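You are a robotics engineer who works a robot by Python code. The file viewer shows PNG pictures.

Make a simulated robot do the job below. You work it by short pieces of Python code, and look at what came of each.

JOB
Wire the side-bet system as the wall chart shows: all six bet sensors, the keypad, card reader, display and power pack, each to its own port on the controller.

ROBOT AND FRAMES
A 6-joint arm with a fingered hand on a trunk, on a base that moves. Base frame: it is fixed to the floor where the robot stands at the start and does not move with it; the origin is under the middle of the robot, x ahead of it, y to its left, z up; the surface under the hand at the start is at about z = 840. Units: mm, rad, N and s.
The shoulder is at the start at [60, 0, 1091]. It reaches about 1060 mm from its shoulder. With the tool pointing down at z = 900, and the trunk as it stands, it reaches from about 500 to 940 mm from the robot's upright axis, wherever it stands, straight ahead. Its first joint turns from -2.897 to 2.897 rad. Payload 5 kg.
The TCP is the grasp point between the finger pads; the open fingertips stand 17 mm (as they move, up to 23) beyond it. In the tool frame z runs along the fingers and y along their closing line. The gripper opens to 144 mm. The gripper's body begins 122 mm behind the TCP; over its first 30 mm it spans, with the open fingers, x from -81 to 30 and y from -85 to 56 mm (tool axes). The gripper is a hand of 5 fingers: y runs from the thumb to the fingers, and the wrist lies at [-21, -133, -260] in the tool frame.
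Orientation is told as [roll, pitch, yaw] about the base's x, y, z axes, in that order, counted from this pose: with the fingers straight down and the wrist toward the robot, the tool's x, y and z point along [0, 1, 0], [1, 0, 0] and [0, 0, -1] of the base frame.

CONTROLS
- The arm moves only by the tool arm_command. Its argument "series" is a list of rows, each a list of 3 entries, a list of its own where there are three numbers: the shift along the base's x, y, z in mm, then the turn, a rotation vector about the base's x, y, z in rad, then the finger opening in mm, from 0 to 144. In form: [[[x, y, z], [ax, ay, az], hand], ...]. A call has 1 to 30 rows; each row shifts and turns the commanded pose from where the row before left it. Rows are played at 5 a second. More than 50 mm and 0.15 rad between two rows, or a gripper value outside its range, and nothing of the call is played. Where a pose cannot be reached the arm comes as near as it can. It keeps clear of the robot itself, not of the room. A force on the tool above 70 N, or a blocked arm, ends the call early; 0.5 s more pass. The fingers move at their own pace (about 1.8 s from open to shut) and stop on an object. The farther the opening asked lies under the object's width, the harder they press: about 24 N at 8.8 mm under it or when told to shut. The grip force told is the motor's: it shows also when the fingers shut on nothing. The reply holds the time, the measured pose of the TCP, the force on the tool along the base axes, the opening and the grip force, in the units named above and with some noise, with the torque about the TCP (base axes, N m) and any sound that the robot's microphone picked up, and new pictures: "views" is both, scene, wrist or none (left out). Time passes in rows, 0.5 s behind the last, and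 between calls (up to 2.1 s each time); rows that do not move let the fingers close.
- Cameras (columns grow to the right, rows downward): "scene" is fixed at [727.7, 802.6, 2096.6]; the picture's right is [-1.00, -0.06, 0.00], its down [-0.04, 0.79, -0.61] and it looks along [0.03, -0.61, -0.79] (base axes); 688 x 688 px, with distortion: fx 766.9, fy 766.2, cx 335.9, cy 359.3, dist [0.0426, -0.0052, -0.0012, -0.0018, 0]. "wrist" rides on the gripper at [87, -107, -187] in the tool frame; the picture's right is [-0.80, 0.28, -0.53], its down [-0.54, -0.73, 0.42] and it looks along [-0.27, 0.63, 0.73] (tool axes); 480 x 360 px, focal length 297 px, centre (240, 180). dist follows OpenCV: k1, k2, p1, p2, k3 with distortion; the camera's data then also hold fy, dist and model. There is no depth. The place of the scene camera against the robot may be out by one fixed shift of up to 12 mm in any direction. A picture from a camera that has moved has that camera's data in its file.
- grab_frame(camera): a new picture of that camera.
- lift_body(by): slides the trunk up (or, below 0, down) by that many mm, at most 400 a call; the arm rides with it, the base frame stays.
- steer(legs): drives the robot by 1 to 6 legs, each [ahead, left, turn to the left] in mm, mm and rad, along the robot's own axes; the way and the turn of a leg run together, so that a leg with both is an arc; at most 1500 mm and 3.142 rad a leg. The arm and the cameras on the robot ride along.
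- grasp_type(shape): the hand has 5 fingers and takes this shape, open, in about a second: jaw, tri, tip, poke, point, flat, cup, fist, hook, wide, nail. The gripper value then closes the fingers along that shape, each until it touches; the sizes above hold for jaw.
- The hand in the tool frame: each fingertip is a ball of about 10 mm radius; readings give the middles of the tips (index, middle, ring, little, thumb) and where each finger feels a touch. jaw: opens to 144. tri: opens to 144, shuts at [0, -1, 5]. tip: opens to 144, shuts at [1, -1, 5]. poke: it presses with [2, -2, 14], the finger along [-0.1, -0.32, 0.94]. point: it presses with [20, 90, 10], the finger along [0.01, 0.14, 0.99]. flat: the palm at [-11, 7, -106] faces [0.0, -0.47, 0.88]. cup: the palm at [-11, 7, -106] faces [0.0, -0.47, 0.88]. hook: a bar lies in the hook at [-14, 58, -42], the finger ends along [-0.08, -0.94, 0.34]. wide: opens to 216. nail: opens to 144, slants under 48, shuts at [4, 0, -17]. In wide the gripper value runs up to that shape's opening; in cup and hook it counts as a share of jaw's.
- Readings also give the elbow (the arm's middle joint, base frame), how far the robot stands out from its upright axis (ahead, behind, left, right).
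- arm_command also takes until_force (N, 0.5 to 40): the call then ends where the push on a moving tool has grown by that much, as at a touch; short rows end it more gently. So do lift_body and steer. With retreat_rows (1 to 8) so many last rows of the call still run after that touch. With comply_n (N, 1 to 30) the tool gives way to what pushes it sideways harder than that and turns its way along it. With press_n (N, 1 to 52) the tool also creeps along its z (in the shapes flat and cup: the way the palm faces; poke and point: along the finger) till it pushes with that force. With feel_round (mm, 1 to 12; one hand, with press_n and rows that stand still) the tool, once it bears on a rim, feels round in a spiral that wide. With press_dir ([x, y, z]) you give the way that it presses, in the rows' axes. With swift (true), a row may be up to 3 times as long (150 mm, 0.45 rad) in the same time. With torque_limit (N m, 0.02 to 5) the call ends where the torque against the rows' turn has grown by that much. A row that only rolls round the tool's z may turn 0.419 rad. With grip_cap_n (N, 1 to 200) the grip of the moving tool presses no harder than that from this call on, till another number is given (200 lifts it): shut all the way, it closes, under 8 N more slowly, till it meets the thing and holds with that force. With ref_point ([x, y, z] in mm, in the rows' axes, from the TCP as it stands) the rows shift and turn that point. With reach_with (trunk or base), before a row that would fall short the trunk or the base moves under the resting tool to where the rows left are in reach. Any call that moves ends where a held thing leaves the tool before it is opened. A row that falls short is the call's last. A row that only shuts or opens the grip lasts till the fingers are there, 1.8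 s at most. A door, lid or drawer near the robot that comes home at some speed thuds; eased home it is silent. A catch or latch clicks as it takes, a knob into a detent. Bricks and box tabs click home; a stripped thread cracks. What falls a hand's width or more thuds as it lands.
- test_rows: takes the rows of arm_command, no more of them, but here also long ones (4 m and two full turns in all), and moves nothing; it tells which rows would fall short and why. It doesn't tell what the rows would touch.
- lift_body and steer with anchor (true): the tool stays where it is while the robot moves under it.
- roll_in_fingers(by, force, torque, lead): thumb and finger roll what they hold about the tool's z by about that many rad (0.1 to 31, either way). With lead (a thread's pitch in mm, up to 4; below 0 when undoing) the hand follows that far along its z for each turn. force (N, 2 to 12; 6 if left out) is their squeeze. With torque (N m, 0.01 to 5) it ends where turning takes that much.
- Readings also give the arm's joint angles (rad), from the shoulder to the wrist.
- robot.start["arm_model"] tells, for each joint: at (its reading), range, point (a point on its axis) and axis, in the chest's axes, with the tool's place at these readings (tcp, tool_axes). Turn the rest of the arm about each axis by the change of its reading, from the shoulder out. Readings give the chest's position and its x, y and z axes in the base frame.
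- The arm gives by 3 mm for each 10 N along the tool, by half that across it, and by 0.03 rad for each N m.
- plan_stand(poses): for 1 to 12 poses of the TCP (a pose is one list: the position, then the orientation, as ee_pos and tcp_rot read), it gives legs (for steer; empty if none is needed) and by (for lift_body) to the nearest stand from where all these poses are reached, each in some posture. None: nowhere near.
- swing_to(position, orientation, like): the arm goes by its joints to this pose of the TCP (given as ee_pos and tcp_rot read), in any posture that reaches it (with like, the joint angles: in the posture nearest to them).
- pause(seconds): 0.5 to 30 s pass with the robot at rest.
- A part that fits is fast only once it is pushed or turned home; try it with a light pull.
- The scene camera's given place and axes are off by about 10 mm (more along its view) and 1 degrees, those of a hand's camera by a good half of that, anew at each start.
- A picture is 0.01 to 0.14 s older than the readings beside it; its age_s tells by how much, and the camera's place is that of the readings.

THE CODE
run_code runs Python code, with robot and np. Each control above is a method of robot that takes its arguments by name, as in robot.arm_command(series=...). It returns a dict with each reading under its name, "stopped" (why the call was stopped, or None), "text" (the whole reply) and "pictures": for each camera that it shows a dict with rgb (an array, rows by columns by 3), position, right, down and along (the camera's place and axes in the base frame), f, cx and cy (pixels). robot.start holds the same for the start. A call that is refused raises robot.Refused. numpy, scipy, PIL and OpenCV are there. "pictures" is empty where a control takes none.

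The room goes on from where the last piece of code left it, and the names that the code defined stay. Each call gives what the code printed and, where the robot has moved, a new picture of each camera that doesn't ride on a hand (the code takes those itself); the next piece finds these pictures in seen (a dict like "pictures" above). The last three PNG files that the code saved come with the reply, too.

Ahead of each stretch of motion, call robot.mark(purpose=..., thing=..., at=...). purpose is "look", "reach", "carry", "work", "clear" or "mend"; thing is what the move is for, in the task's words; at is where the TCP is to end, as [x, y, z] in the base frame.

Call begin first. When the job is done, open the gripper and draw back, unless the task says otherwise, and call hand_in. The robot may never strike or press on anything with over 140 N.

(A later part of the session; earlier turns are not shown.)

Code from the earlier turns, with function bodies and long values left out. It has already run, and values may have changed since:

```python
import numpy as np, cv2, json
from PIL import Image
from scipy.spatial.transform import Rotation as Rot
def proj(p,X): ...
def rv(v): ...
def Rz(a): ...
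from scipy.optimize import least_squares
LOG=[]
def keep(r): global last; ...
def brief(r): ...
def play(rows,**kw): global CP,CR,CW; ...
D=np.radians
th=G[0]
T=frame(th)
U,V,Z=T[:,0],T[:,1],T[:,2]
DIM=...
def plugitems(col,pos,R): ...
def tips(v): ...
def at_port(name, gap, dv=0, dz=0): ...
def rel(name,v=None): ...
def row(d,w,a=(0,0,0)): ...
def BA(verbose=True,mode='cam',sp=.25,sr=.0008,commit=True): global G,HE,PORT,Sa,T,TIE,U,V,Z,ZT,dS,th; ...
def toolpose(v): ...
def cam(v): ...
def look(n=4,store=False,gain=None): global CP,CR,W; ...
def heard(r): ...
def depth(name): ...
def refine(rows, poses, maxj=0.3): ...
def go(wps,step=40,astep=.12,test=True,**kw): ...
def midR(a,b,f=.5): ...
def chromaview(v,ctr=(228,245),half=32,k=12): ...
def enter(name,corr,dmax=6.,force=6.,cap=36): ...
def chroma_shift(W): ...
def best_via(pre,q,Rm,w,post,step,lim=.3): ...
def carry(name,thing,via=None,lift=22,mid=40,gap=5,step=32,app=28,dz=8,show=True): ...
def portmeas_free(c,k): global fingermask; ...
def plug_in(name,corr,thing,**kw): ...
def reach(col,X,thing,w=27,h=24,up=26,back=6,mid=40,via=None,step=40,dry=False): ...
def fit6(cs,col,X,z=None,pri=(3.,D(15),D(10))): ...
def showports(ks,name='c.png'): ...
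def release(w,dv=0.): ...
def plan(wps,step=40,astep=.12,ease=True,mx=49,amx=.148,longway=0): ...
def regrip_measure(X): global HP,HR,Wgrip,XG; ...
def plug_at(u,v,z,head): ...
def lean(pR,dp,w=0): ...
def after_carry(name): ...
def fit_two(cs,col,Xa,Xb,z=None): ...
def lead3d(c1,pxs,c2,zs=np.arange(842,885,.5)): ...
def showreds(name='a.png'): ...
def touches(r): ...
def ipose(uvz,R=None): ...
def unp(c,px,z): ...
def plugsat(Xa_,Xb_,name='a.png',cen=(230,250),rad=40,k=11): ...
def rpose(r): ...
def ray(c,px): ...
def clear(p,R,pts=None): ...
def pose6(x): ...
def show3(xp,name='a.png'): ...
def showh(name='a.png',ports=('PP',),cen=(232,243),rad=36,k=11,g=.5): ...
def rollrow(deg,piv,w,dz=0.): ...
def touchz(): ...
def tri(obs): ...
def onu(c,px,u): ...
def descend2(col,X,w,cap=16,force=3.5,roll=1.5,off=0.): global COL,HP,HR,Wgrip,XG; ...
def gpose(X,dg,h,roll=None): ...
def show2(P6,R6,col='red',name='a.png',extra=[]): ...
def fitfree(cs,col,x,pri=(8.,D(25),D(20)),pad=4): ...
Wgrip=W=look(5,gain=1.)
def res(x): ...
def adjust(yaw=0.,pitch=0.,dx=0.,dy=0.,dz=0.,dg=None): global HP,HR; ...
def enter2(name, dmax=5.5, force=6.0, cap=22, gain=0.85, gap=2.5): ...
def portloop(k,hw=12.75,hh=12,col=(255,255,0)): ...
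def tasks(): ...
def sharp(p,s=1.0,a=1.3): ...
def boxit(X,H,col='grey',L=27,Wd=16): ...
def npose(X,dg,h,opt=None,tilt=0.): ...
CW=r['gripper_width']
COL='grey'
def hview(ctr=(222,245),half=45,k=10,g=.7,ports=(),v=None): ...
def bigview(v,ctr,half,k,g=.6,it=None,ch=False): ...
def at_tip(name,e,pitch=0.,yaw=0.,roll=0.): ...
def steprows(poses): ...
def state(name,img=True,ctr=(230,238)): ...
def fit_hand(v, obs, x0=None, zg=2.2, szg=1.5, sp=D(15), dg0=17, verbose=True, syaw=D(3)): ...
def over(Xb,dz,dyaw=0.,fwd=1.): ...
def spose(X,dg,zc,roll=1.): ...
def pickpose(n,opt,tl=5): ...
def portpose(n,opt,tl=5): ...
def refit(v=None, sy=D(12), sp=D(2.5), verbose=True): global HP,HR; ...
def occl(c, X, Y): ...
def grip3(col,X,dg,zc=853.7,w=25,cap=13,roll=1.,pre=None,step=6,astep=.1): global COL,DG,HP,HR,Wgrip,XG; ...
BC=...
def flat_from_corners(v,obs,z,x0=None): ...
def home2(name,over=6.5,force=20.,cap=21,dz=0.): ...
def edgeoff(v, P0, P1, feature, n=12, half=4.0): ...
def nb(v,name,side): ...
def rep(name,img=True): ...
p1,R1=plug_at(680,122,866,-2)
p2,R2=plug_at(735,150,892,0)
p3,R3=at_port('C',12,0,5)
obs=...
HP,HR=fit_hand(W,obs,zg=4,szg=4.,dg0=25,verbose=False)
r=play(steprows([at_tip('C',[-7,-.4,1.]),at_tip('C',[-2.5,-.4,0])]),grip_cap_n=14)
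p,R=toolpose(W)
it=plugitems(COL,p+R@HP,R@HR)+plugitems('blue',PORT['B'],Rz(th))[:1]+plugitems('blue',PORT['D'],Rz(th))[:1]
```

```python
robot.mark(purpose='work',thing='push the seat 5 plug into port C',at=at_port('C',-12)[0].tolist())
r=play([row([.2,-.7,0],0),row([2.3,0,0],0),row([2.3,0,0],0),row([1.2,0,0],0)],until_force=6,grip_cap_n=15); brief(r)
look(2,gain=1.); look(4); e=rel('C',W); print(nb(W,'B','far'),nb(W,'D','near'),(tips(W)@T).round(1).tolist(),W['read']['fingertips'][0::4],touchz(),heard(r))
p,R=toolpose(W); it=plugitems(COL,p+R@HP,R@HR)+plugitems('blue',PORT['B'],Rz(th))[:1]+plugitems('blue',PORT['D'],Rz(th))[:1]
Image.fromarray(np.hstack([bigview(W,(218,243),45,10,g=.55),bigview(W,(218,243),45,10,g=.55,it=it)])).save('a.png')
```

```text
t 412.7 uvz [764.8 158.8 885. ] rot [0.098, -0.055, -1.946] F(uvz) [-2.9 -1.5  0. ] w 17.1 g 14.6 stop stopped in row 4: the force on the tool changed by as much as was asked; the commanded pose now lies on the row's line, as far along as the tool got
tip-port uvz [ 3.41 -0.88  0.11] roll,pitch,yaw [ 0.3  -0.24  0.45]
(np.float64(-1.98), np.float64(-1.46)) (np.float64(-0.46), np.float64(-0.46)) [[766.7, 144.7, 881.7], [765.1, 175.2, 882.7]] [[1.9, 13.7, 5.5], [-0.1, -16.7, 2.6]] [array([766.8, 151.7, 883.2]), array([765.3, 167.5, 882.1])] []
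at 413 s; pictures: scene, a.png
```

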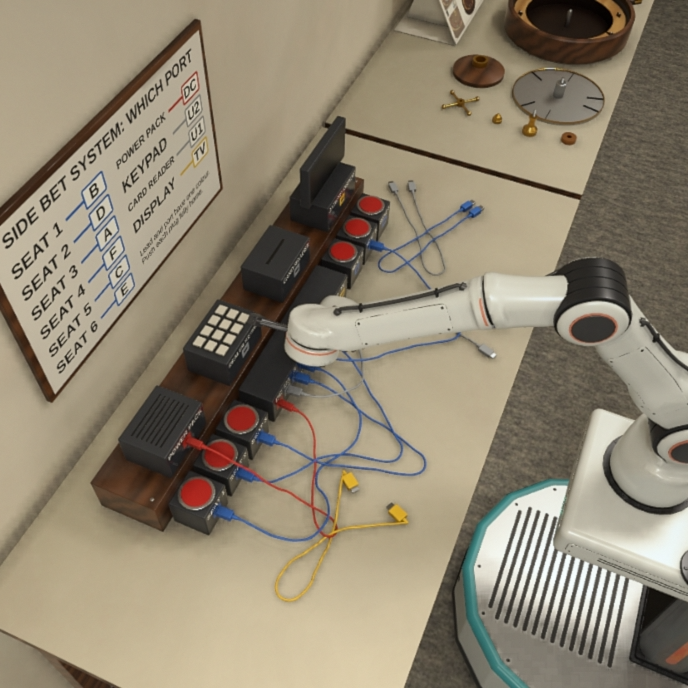

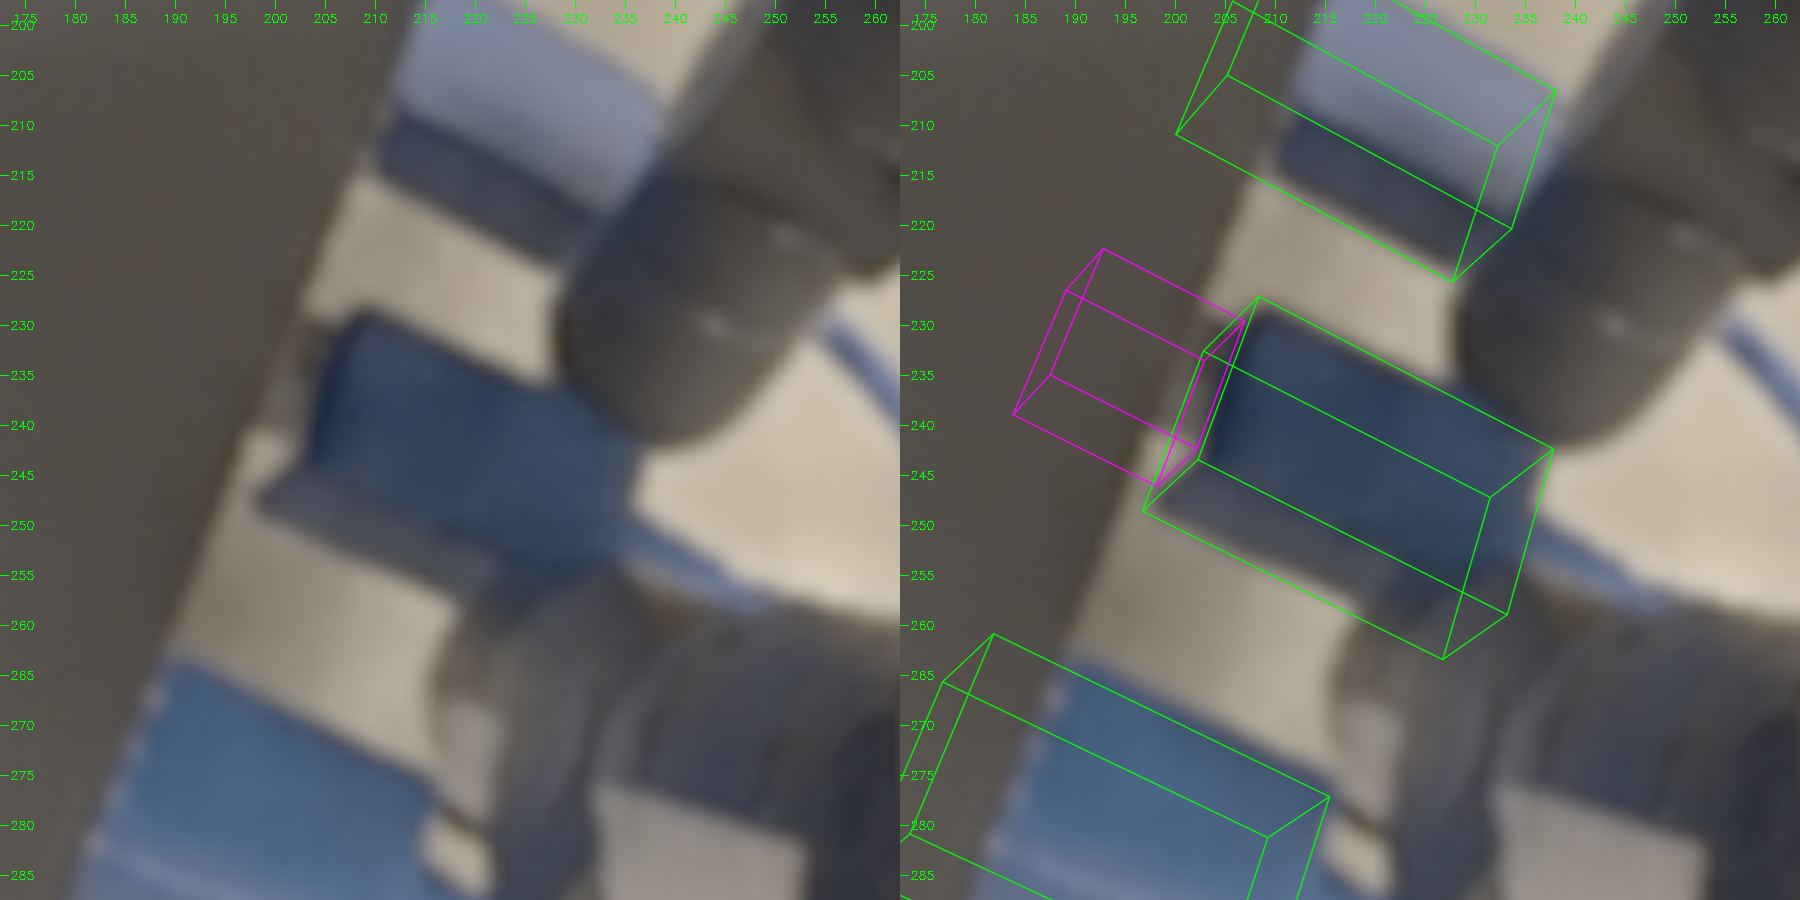

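```python
idx=[i for i,l in enumerate(LOG) if 'heard' in l['text'] and 'snap' in l['text']]
for i in idx:
    p1=np.array(LOG[i]['ee_pos'])@T
    print('---')
    for l in LOG[i-4:i+2]:
        print(l['time'],((np.array(l['ee_pos'])@T)-p1).round(1),(np.array(l['wrist_force'])@T).round(1),l['gripper_width'],l['grip_force'],'S' if l['stopped'] else '',heard(l))
print(last['text'])
```

```text
---
24.0 [-16.1   2.6   0.5] [ 0.8 -0.  -0.7] 13.3 12.2  []
25.6 [-9.5  2.1 -0.3] [ 0.9 -0.5 -0.9] 14.5 12.4 S []
26.1 [-9.6  2.1 -0.4] [ 1.3  0.  -0.7] 14.6 11.7  []
28.5 [-3.9  1.7  0.3] [ 0.1  0.4 -0.3] 13.0 19.5 S []
30.6 [0. 0. 0.] [-14.1  -1.4   2. ] 13.1 19.9  ['heard: snap']
31.5 [1.2 1.3 0.5] [ 0.1 -0.3 -0.1] 19.7 0.0  []
---
33.6 [-58.4 -36.1  -7.2] [0.1 0.1 1.1] 24.4 0.1  []
36.8 [-57.3 -38.2 -28.5] [ 0.1  1.1 -0.4] 11.8 12.0  []
38.4 [-18.5   1.1  -2.8] [ 0.8  0.4 -1.2] 11.9 12.6  []
39.7 [-8.9 -1.3 -0.5] [-3.4  1.4 -0.5] 10.8 20.4  []
41.3 [0. 0. 0.] [-16.7   0.7   2.6] 10.7 20.1  ['heard: snap']
42.2 [ 0.7 -0.6 -0.8] [ 0.4 -0.   0.3] 19.1 0.0  []
---
51.1 [-121.3 -138.1  -29.6] [-0.5  0.1 -0.2] 17.9 7.1  []
51.7 [-121.4 -138.3  -29.5] [-0.4  0.1  1.4] 17.4 10.8  []
56.6 [-21.8  -0.6  -3.6] [ 1.2 -0.5 -0.6] 15.8 12.6  []
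58.6 [-12.6   0.7  -1.9] [-4.5  0.9  1.4] 16.1 23.5  []
60.3 [0. 0. 0.] [-14.4  -1.5   4.5] 16.8 24.6  ['heard: snap']
61.3 [ 1.4 -0.2 -1.2] [ 0.5  1.7 -0.7] 23.4 0.0  []
---
65.3 [-153.7  193.6   -3.4] [ 0.2 -0.2  0. ] 34.2 0.0  []
69.1 [-152.4  195.6  -28.9] [-0.   0.1  1.9] 6.6 16.4  []
73.9 [-19.1  -3.7  -2. ] [-0.1  0.1  0.1] 6.6 15.7  []
75.6 [-8.6 -1.2 -0.7] [-3.9 -0.3  1.2] 4.9 22.4  []
77.1 [0. 0. 0.] [-17.4   1.3   6.4] 5.3 21.9  ['heard: snap']
78.6 [ 0.3  0.1 -1.2] [ 0.1  0.  -0.8] 22.9 0.1  []
---
83.8 [-234.4   87.6    4.5] [1.4 0.2 0.5] 26.1 0.0  []
88.4 [-232.6   81.5  -29.9] [-0.7  0.5  2.4] 11.2 16.1  []
94.4 [-17.4   0.6  -1.6] [0.4 0.8 0.4] 11.1 11.0  []
96.1 [-9.7 -0.2 -1.2] [-3.8 -1.9  2.7] 9.8 24.1  []
97.9 [0. 0. 0.] [-15.9  -0.2   6.4] 9.6 24.1  ['heard: snap']
98.9 [-0.1 -2.1 -1.4] [-3.2  1.2  5.7] 15.0 0.1  []
---
106.3 [-316.9 -141.2   -1.9] [-0.5 -0.1  0. ] 15.9 8.4  []
108.0 [-313.7   26.    -1.9] [-0.4 -0.7  0. ] 13.3 8.5  []
114.1 [-19.7   2.7  -1.1] [ 0.3 -0.1  0.8] 14.8 8.1  []
115.5 [-8.6  1.1 -0.4] [-1.9 -1.3  0.2] 14.8 23.1  []
117.1 [0. 0. 0.] [-13.9  -1.1   3.6] 14.3 24.4  ['heard: snap']
118.6 [-1.5  2.   1. ] [ 0.1 -0.2 -0.4] 28.3 0.0  []
---
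172.9 [-21.  -26.9 -41.9] [-0.7 -0.1  0. ] 19.1 0.0  []
174.4 [-20.2 -29.  -40.6] [ 1.2 -0.5  3.4] 6.0 15.0  []
177.4 [-17.8  -3.   -2.7] [-0.6 -0.  -0.9] 5.8 7.1  []
179.4 [-6.7  1.3 -0.2] [ 0.7  0.7 -0.5] 5.9 17.8 S []
180.8 [0. 0. 0.] [-9.3  0.6  0.3] 5.2 21.7  ['heard: snap']
182.4 [-1.5  0.5  0.7] [-0.4  0.2  0. ] 23.8 0.0  []
---
227.0 [-59.   61.5 -10.2] [-1.   0.5 -0.8] 7.0 15.8  []
231.4 [-14.8  -0.4  -1.6] [-0.   0.1 -1.3] 6.6 15.9  []
233.2 [-6.8  0.9 -0.9] [-4.8 -1.8  0.1] 6.1 22.1  []
233.8 [-5.2 -0.2 -1.5] [-5.5  0.7  0.1] 6.1 21.9  []
235.3 [0. 0. 0.] [ 1.8 -1.   2.6] 6.2 22.0 S ['heard: snap']
236.8 [ 0.4  0.1 -0.4] [-0.2 -1.   0.4] 21.0 0.0  []
---
321.0 [-13.    1.2  12.4] [-0.1  0.7  1.2] 11.3 13.2  []
322.3 [-10.9   1.2   2.2] [ 0.6 -0.2  0.3] 11.3 13.1  []
323.8 [-7.6  0.4  1.8] [-2.4  0.6 -1. ] 11.8 15.8 S []
325.1 [-5.9  0.4 -0.2] [-9.   0.1  3.3] 11.7 18.8  []
326.4 [0. 0. 0.] [-16.9   1.3   3.4] 11.0 21.9  ['heard: snap']
328.8 [-17.5  -3.4  39.5] [-1.  -0.1 -0.5] 21.4 0.1  []
---
367.6 [-65.4  71.7 -26. ] [-1.2 -0.   0. ] 28.3 0.0  []
369.5 [-62.7  74.7 -27.6] [0.1 0.  1. ] 9.1 13.0  []
371.6 [-18.5  -0.1  -0.7] [ 0.5 -0.2  0.6] 9.9 13.1  []
372.8 [-7.7  0.8 -0.5] [-2.8 -0.5  0.6] 10.5 15.2  []
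374.3 [0. 0. 0.] [-14.4  -0.5   2.1] 9.8 21.3  ['heard: snap']
375.3 [0.7 1.1 0.9] [ 0.1 -0.7  0.1] 25.4 0.0  []
time: 412.7
ee_pos: [772.3, -117.1, 885.0]
tcp_rot: [0.098, -0.055, -1.946]
wrist_force: [-3.2, -0.4, 0.0]
torque: [0.0, 0.01, 0.02]
gripper_width: 17.1
grip_force: 14.6
shape: tip
fingertips: [[1.9, 13.7, 5.5], [-12.0, -4.4, -82.7], [-36.5, -5.3, -93.2], [-53.0, -8.1, -100.2], [-0.1, -16.7, 2.6]]
touch: [[2.0, 6.8, 3.6], -, -, -, [0.2, -9.0, 3.7]]
joint angles: [-0.302, 0.604, 0.0, 1.388, -1.201, 1.648, 1.651]
elbow: [389.4, 57.7, 1266.6]
joints allow a turn about the tool's z of: [1.222, -1.396]
trunk travel left (down, up): [-408.0, 182.0]
robot x, y, heading: [103.0, 89.0, -0.358]
stands out: [787.0, 319.0, 319.0, 319.0]
chest position: [103.1, 92.0, 999.2]
chest axes: [[0.9373, -0.3484, -0.0012], [0.3484, 0.9373, -0.0008], [0.0014, 0.0003, 1.0]]
stopped in row 4: the force on the tool changed by as much as was asked; the commanded pose now lies on the row's line, as far along as the tool got
at 413 s; pictures: none, as the robot has not moved
```

```python
r=play([row([0,.3,0],21),row([-5,.3,-2],21),row([-5,.3,-3.5],21)]); brief(r)
look(2,gain=1.); look(4); print((tips(W)@T).round(1).tolist(),W['read']['fingertips'][0::4],touchz(),heard(r))
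it=plugitems('blue',PORT['C']-U*9.5,Rz(th))[:1]+plugitems('blue',PORT['B'],Rz(th))[:1]+plugitems('blue',PORT['D'],Rz(th))[:1]
Image.fromarray(np.hstack([bigview(W,(212,238),45,10,g=.55),bigview(W,(212,238),45,10,g=.55,it=it)])).save('a.png')
```

```text
t 413.9 uvz [753.2 161.  881.3] rot [0.099, -0.058, -1.946] F(uvz) [ 0.7 -0.3  0.9] w 20.0 g 0.0 stop None
[[755.7, 143.9, 877.5], [753.6, 179.6, 877.3]] [[1.4, 16.1, 5.0], [-1.2, -19.5, 3.0]] [] []
at 415 s; pictures: scene, a.png
```

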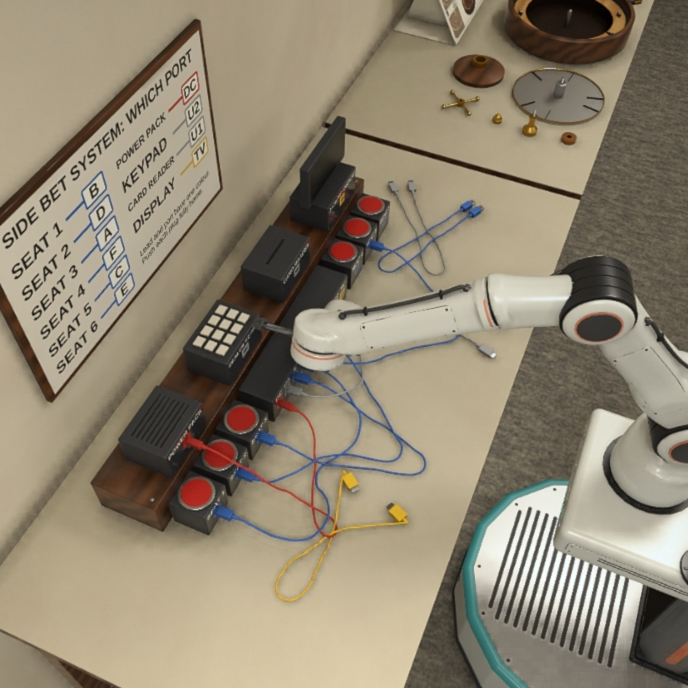

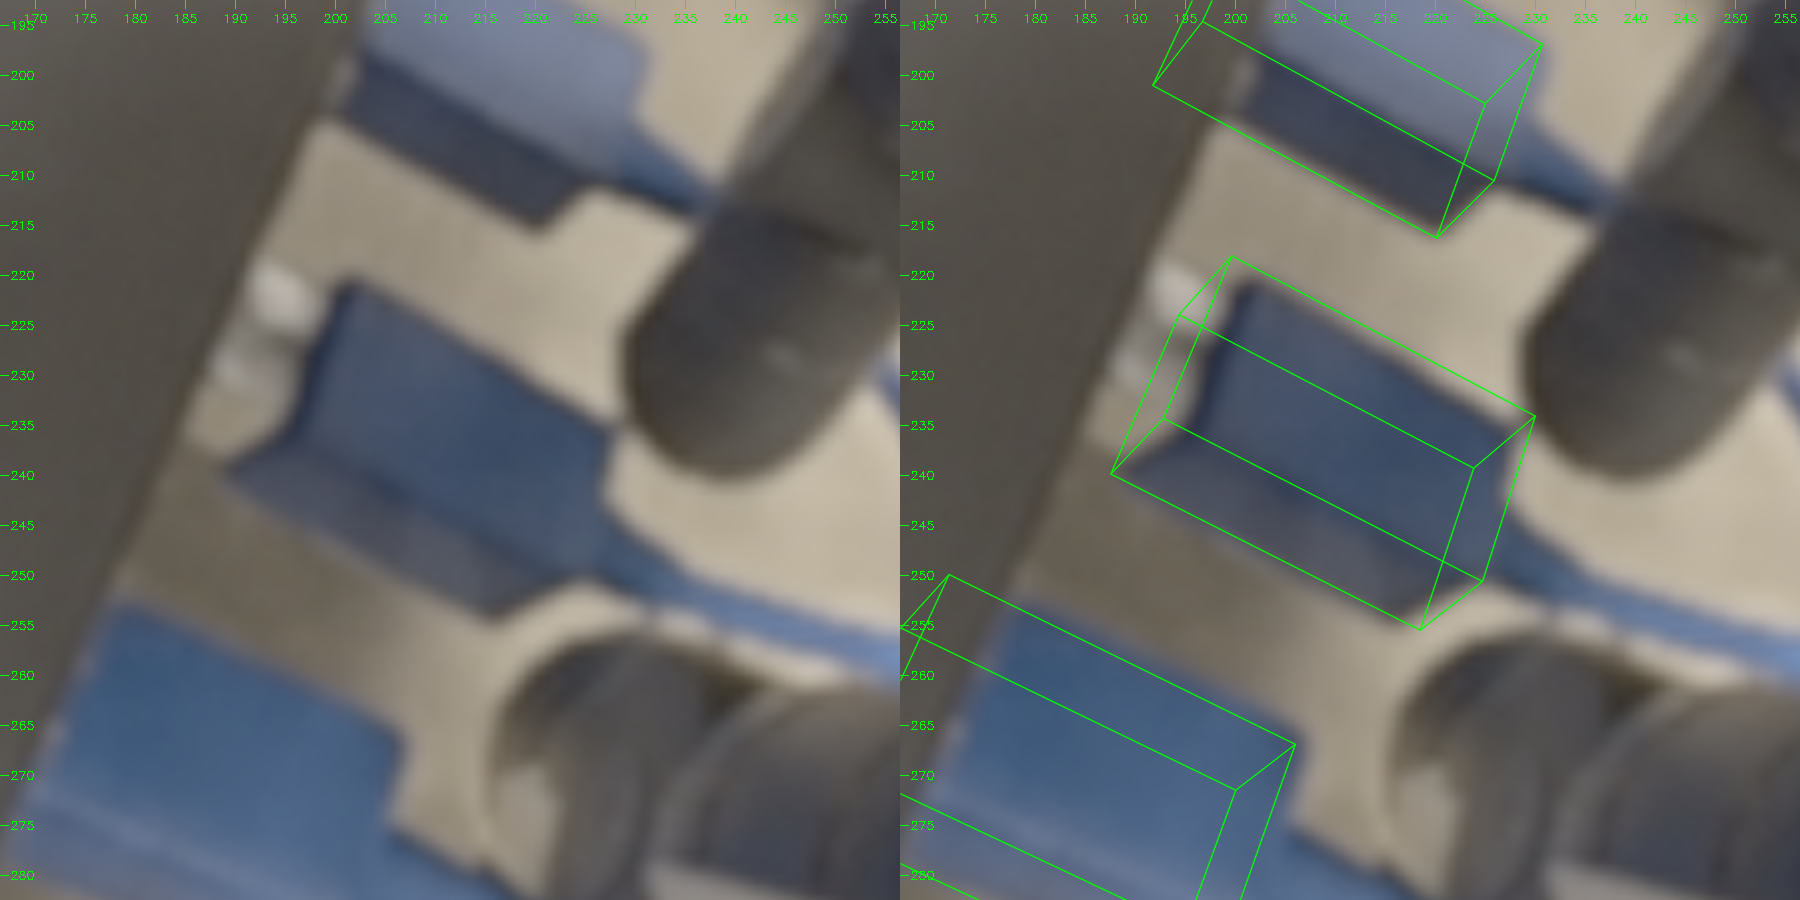

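```python
def fit_port(v,name,obs,sz=.5):
    c=cam(v); tl=DIM[COL]['tl']
    def pose(x):
        Q=Rz(th+x[3])@rv([0,x[4],0])@rv([x[5],0,0]); return PORT[name]+T@np.array(x[:3])-Q[:,0]*tl,Q
    def res(x):
        P,Q=pose(x); q=proj(c,np.array([o[0] for o in obs])@Q.T+P)
        return np.r_[((q-np.array([o[1] for o in obs]))/.5).ravel(),x[1]/.7,x[2]/sz,x[5]/D(3)]
    s=least_squares(res,[3,0,0,0,0,0]); P,Q=pose(s.x); C=np.linalg.inv(s.jac.T@s.jac)
    print('tip',s.x[:3].round(1),'yaw,pitch,roll',np.degrees(s.x[3:]).round(1),'+-',np.degrees(np.sqrt(np.diag(C))[3:]).round(1),'rear',((P-Q[:,0]*DIM[COL]['L'])@T).round(1),np.round(s.fun,1)); return P,Q
obs=[(BC['FF'],(201.6,219.7)),(BC['NF'],(196.2,235.8)),(BC['NFb'],(188.4,239.3)),(BC['FR'],(228.3,235.)),(BC['NRb'],(216.3,255.))]
P,Q=fit_port(W,'C',obs)
it=plugitems('blue',P,Q)
Image.fromarray(np.hstack([bigview(W,(222,240),45,10,g=.55),bigview(W,(222,240),45,10,g=.55,it=it)])).save('a.png')
Image.fromarray(cv2.resize(np.clip(W['f32'],0,255).astype(np.uint8),None,fx=2,fy=2,interpolation=cv2.INTER_CUBIC)).save('b.png')
```

```text
tip [ 1.1 -0.5  0.1] yaw,pitch,roll [  4.5 -11.6  -0.9] +- [0.8 1.1 1.7] rear [762.1 157.  865.7] [-0.4 -0.6 -0.1  0.   0.3  0.9 -0.   0.5 -0.1 -0.4 -0.7  0.3 -0.3]
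at 415 s; pictures: a.png, b.png
```

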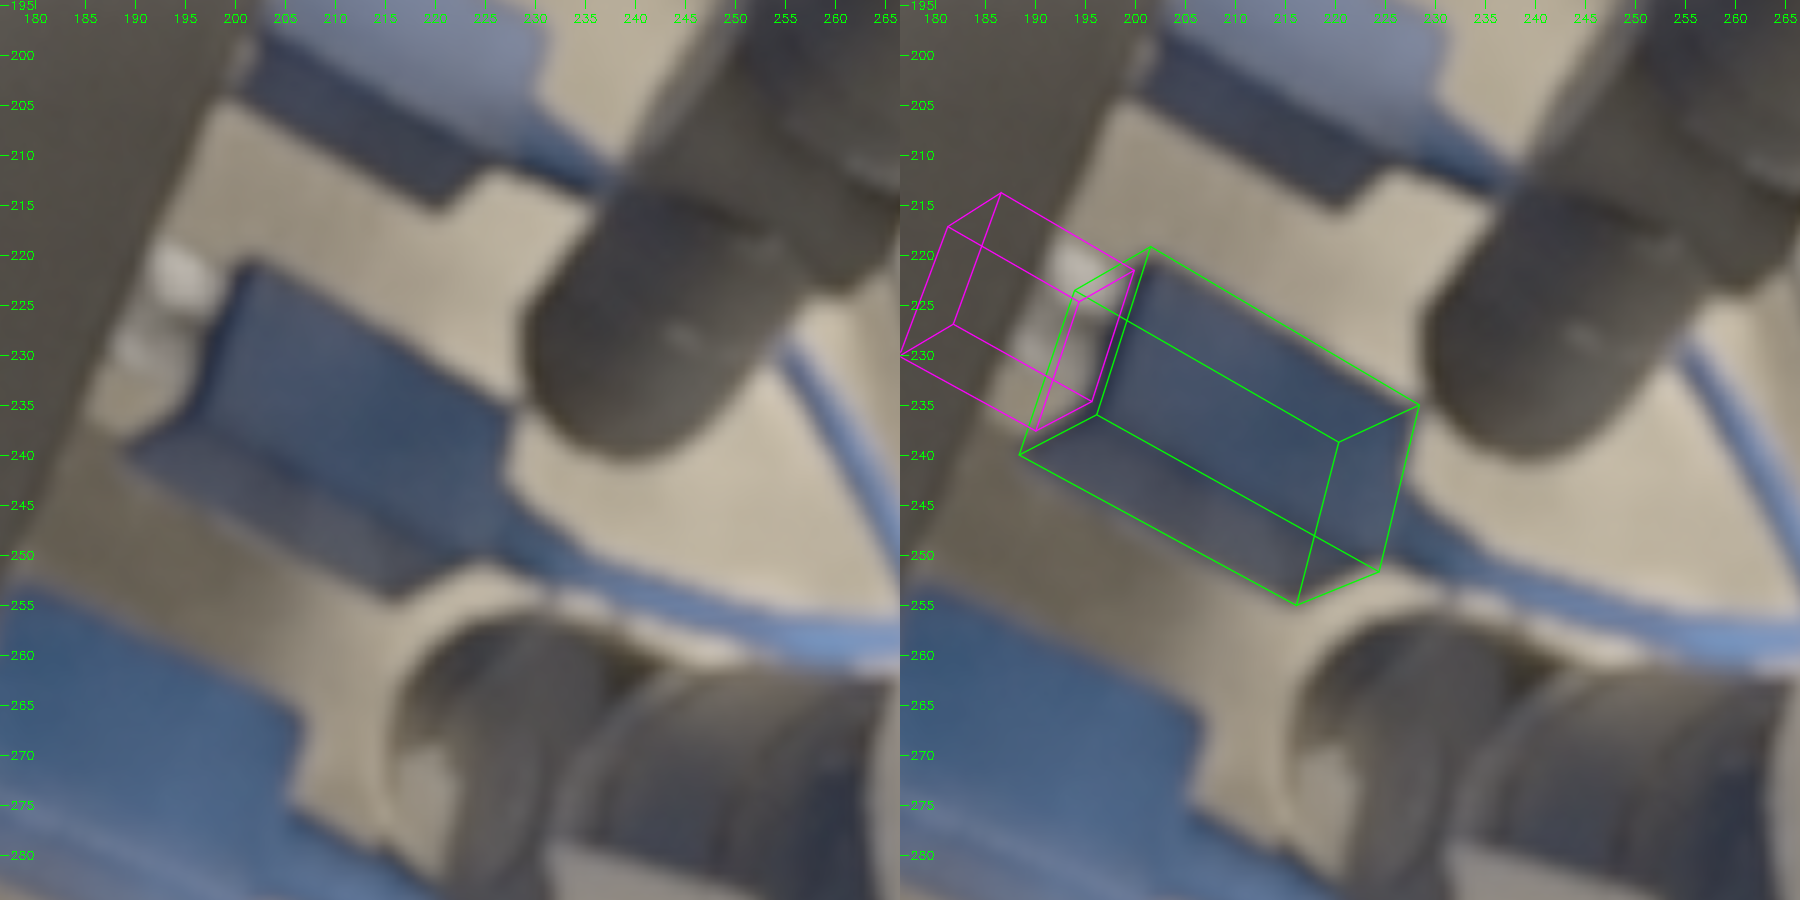

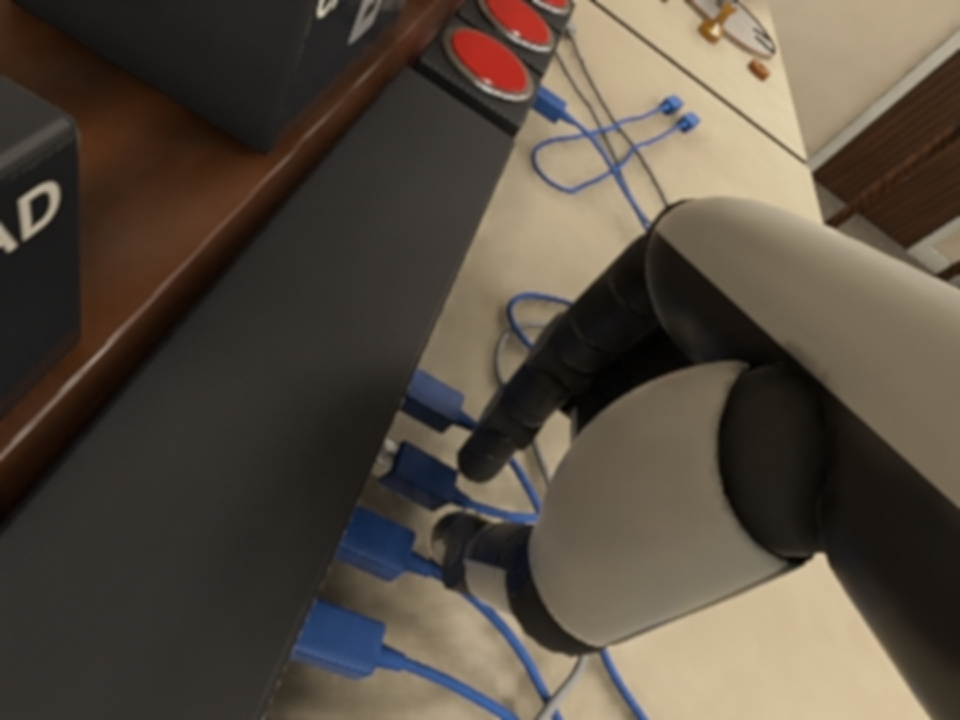

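```python
r=play([row([0,-1.5,-5],17.5),row([0,-1.2,-4.5],17.5),row([.8,0,-2],17.5)],until_force=3); brief(r)
look(2,gain=1.); look(4); print((tips(W)@T).round(1).tolist(),W['read']['fingertips'][0::4],touchz(),heard(r))
it=plugitems('blue',P,Q)
Image.fromarray(np.hstack([bigview(W,(215,238),45,10,g=.55),bigview(W,(215,238),45,10,g=.55,it=it)])).save('a.png')
```

```text
t 416.5 uvz [754.3 155.8 870.2] rot [0.098, -0.055, -1.946] F(uvz) [-2.  -0.   0.9] w 13.1 g 3.2 stop stopped in row 3: the force on the tool changed by as much as was asked; the commanded pose now lies on the row's line, as far along as the tool got
[[755.7, 142.3, 866.7], [754.6, 172.1, 865.4]] [[1.4, 13.7, 5.1], [-0.2, -16.1, 4.6]] [array([762.7, 143.1, 870.6]), array([759. , 162.7, 867.5])] []
at 417 s; pictures: scene, a.png
```

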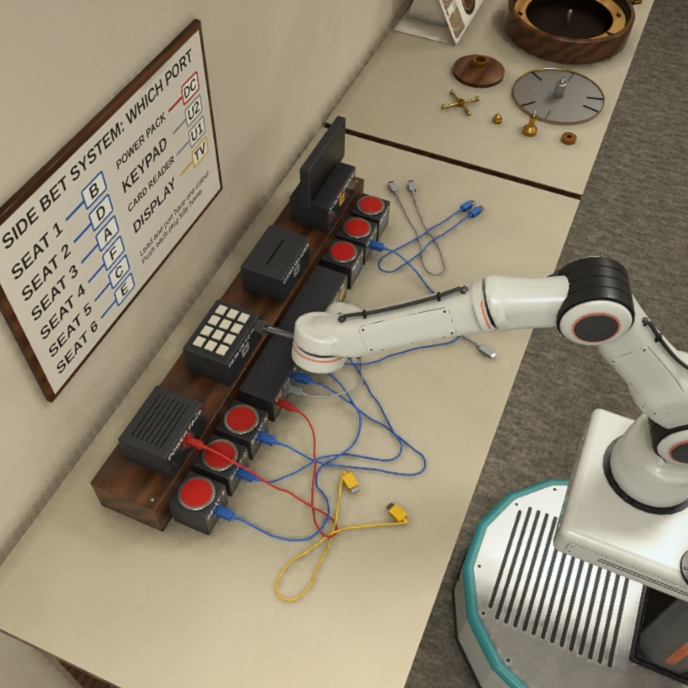

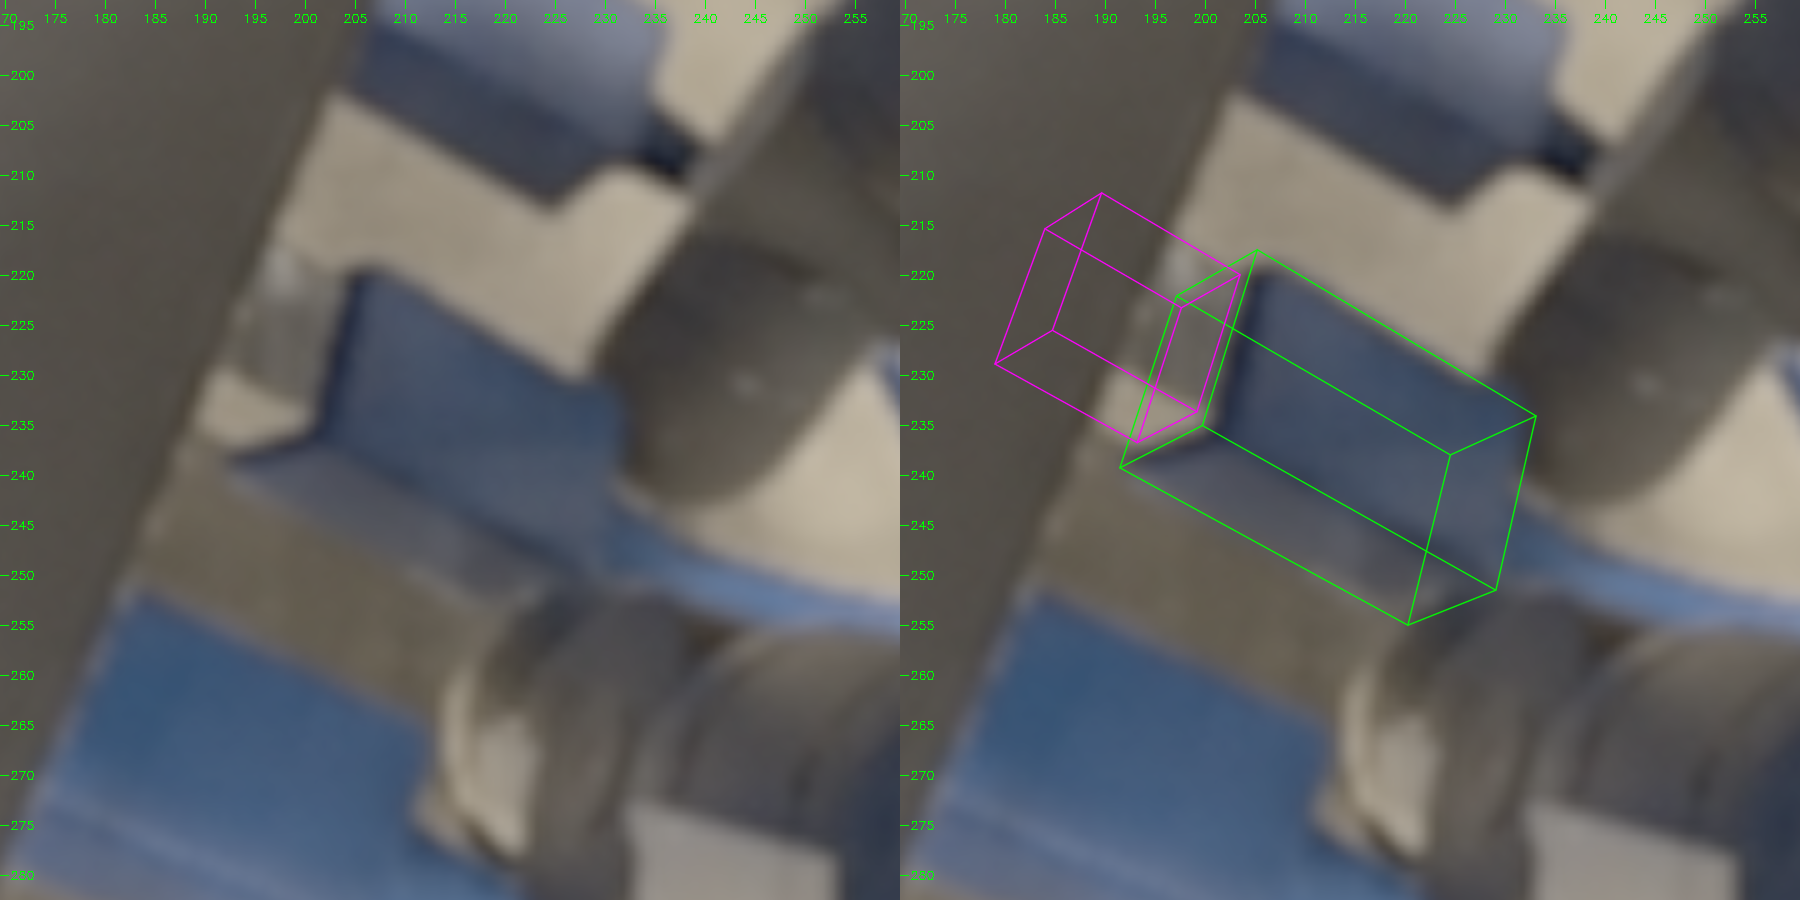

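```python
obs=[(BC['FF'],(205.7,218.9)),(BC['NF'],(201.3,236.3)),(BC['NFb'],(192.2,238.8)),(BC['FR'],(231.7,232.6)),(BC['NR'],(228.6,250.3))]
P,Q=fit_port(W,'C',obs)
P,Q=fit_port(W,'C',obs,sz=2.)
print(last['touch'],last['torque'])
it=plugitems('blue',P,Q)+plugitems('blue',PORT['B'],Rz(th))[:1]+plugitems('blue',PORT['D'],Rz(th))[:1]
Image.fromarray(np.hstack([bigview(W,(215,238),32,14,g=.45),bigview(W,(215,238),32,14,g=.45,it=it)])).save('a.png')
```

```text
tip [-0.1 -0.1 -0. ] yaw,pitch,roll [ 10.  -17.1  -4. ] +- [0.9 1.1 1.7] rear [762.2 153.9 861.9] [-0.2 -1.3  0.2 -0.1  0.2  1.  -0.2  0.5 -0.  -0.1 -0.1 -0.  -1.3]
tip [-0.1 -0.1 -0.1] yaw,pitch,roll [ 10. -17.  -4.] +- [0.9 1.2 1.7] rear [762.2 153.9 861.9] [-0.2 -1.3  0.2 -0.1  0.2  1.  -0.2  0.5 -0.  -0.1 -0.2 -0.  -1.3]
[[8.7, 13.0, 1.9], None, None, None, [4.5, -6.7, 3.5]] [-0.04, 0.01, 0.01]
at 417 s; pictures: a.png
```

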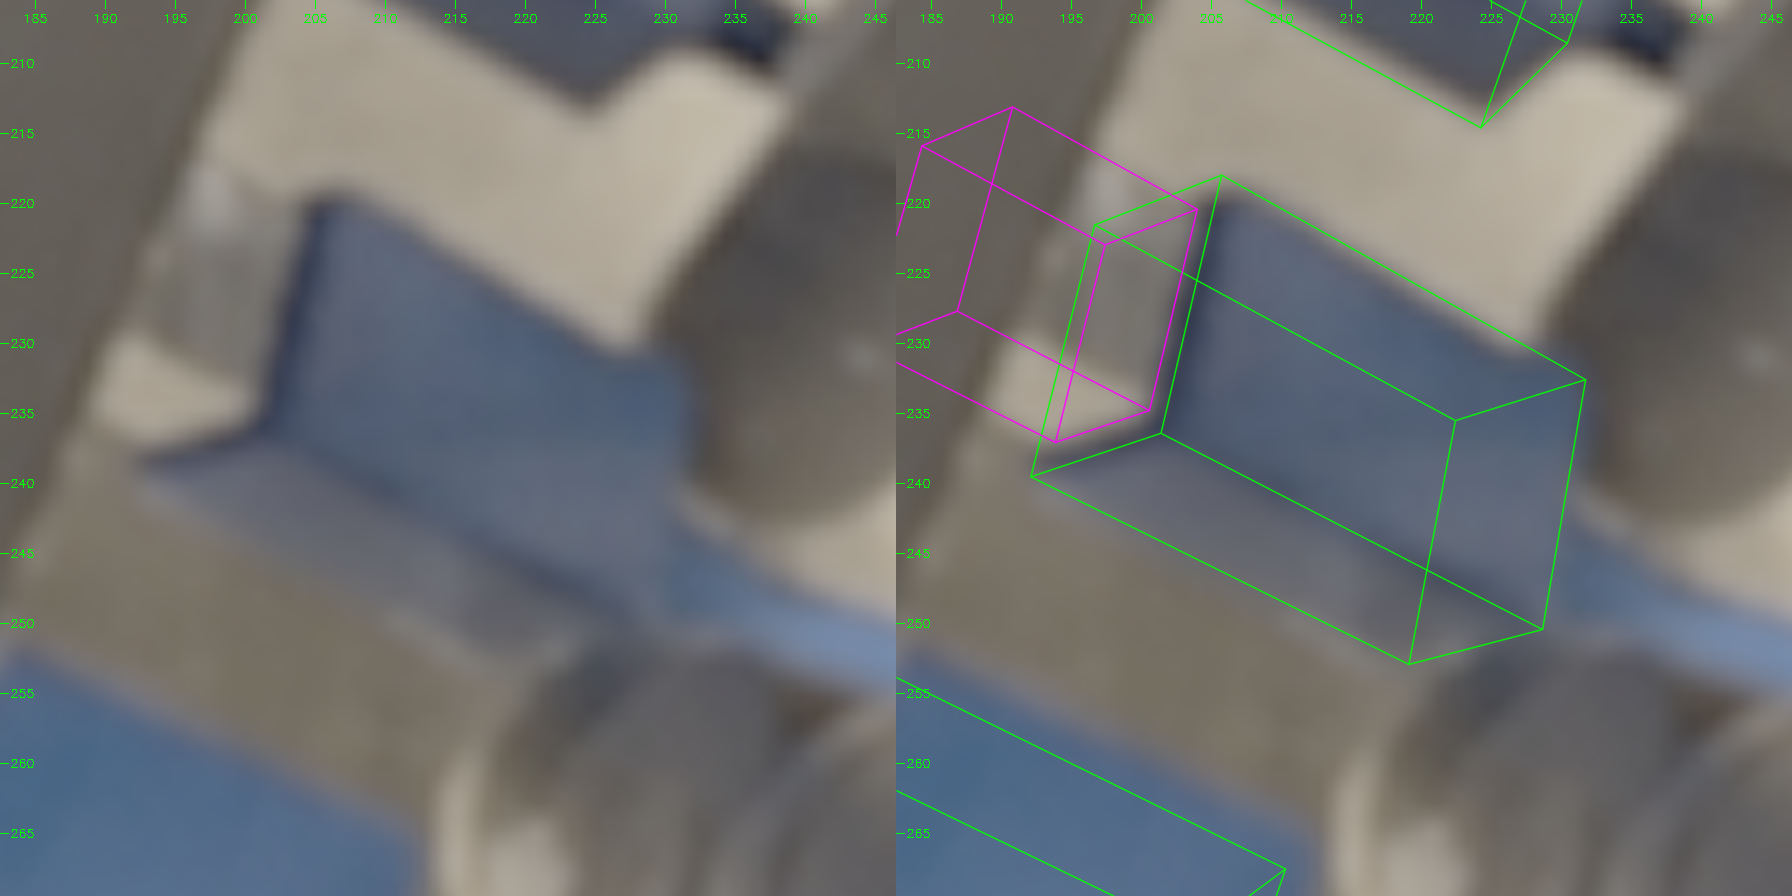

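```python
r=play([row([0,.8,1.8],17.5)]*6,press_n=2.5,press_dir=U.tolist()); brief(r)
look(2,gain=1.); look(4); print((tips(W)@T).round(1).tolist(),W['read']['fingertips'][0::4],touchz(),heard(r))
it=plugitems('blue',PORT['C']-U*10.5,Rz(th))+plugitems('blue',PORT['B'],Rz(th))[:1]+plugitems('blue',PORT['D'],Rz(th))[:1]
Image.fromarray(np.hstack([bigview(W,(215,238),32,14,g=.45),bigview(W,(215,238),32,14,g=.45,it=it)])).save('a.png')
```

```text
t 417.9 uvz [754.6 159.4 874.4] rot [0.1, -0.057, -1.945] F(uvz) [ 0.8  0.3 -0.4] w 20.1 g 0.1 stop stopped in row 4: the held thing left the tool; the commanded pose is now the measured one
[[755.2, 139.9, 870.9], [756.0, 177.2, 869.6]] [[0.5, 19.0, 4.9], [0.7, -18.3, 4.1]] [array([761.6, 138.1, 872.3])] []
at 418 s; pictures: scene, a.png
```

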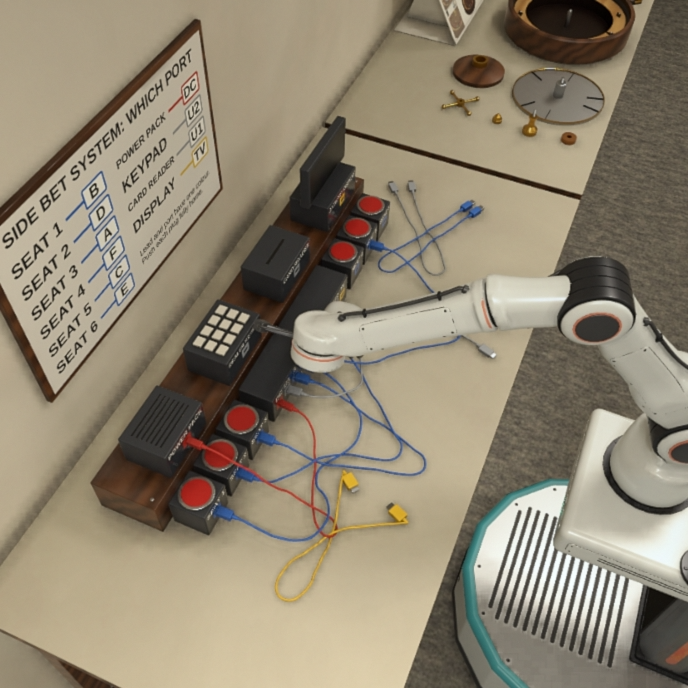

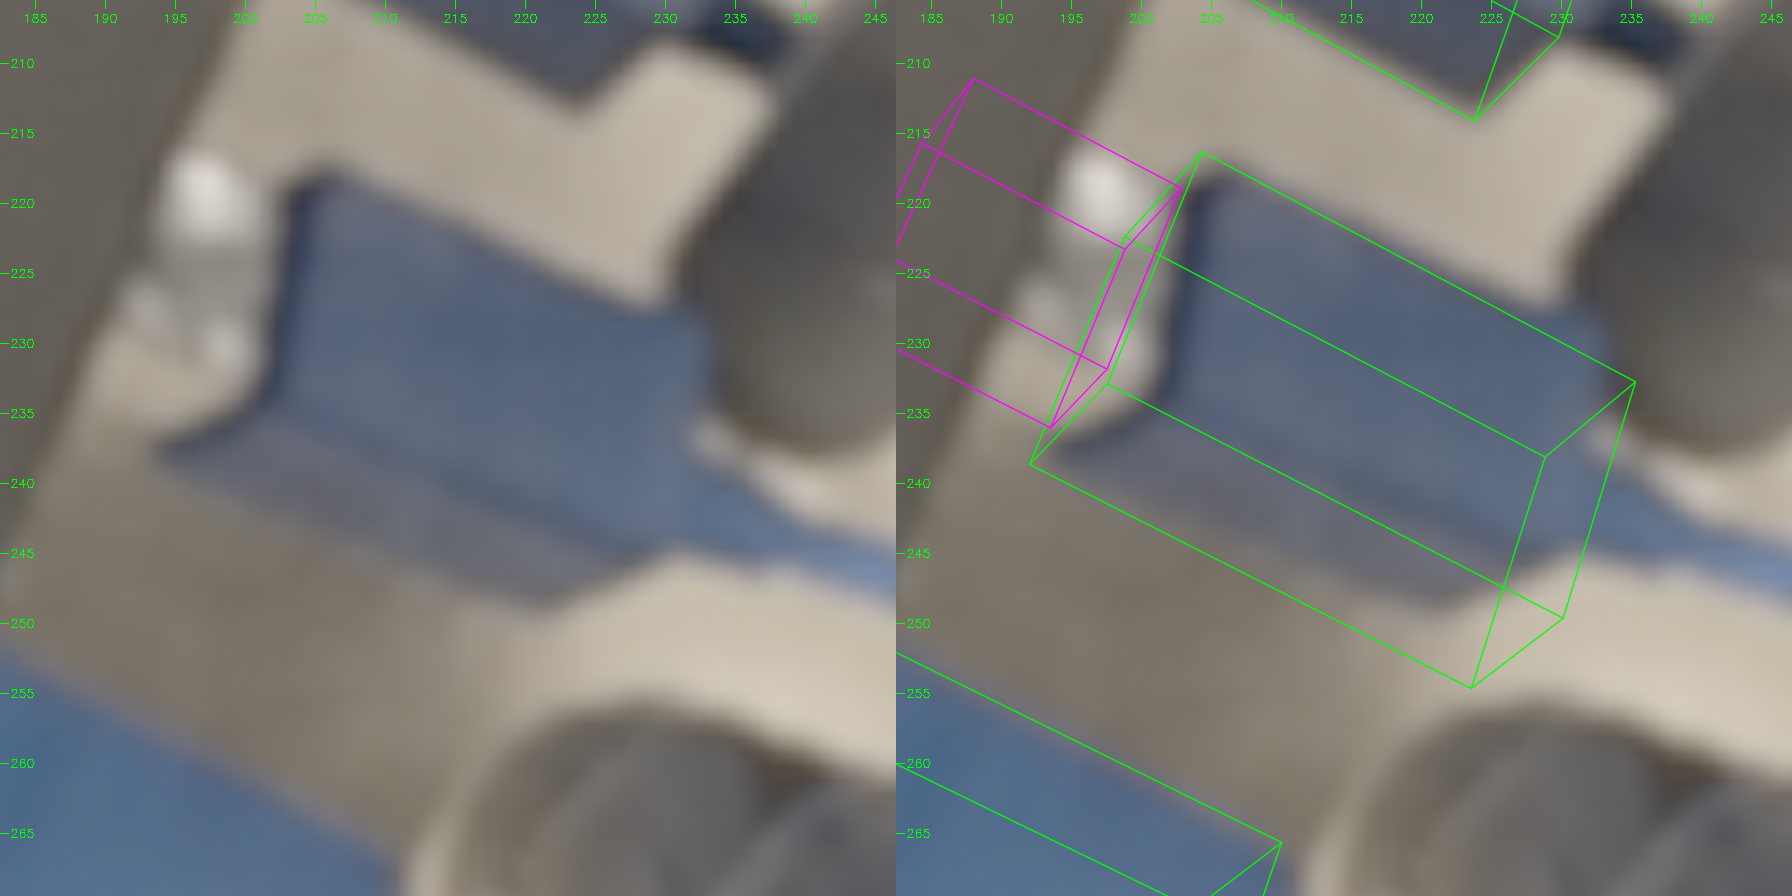

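```python
obs=[(BC['FF'],(204.8,216.8)),(BC['NF'],(201.4,235.)),(BC['NFb'],(192.8,237.7)),(BC['FR'],(233.,228.)),(BC['NRb'],(221.7,249.8))]
P,Q=fit_port(W,'C',obs)
for k in['FR','NR','NRb']: print(k,((P+Q@np.array(BC[k]))@T).round(1))
print(last['touch'],last['torque'],CW)
it=plugitems('blue',P,Q)+plugitems('blue',PORT['B'],Rz(th))[:1]+plugitems('blue',PORT['D'],Rz(th))[:1]
Image.fromarray(np.hstack([bigview(W,(222,238),45,10,g=.45),bigview(W,(222,238),45,10,g=.45,it=it)])).save('a.png')
# commanded vs real opening in the log
for l in LOG[-12:]:
    f=np.array(l['fingertips']); print(l['time'],l['gripper_width'],round(np.linalg.norm(f[0]-f[4])-20,1),l['grip_force'])
```

```text
tip [ 0.4  0.6 -0.1] yaw,pitch,roll [ 12.3 -11.9  -4.3] +- [0.8 1.  1.6] rear [762.2 152.9 865.3] [-0.2 -0.6 -0.3 -1.1  1.1  0.7 -0.9  1.8  0.5 -1.1  0.8 -0.1 -1.4]
FR [762.5 145.9 871.1]
NR [759.6 160.2 870.1]
NRb [761.9 159.8 859.5]
[[7.0, 20.8, 4.2], None, None, None, None] [-0.04, 0.0, -0.01] 17.5
401.1 11.8 11.1 15.2
403.0 10.5 11.5 15.3
404.7 10.5 11.4 15.1
405.6 10.5 11.4 14.7
407.1 27.6 29.4 0.1
408.5 18.3 12.1 13.2
410.3 18.4 11.5 14.0
411.1 18.4 11.5 14.3
412.7 17.1 10.6 14.6
413.9 20.0 15.8 0.0
416.5 13.1 9.8 3.2
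417.9 20.1 17.3 0.1
at 418 s; pictures: a.png
```

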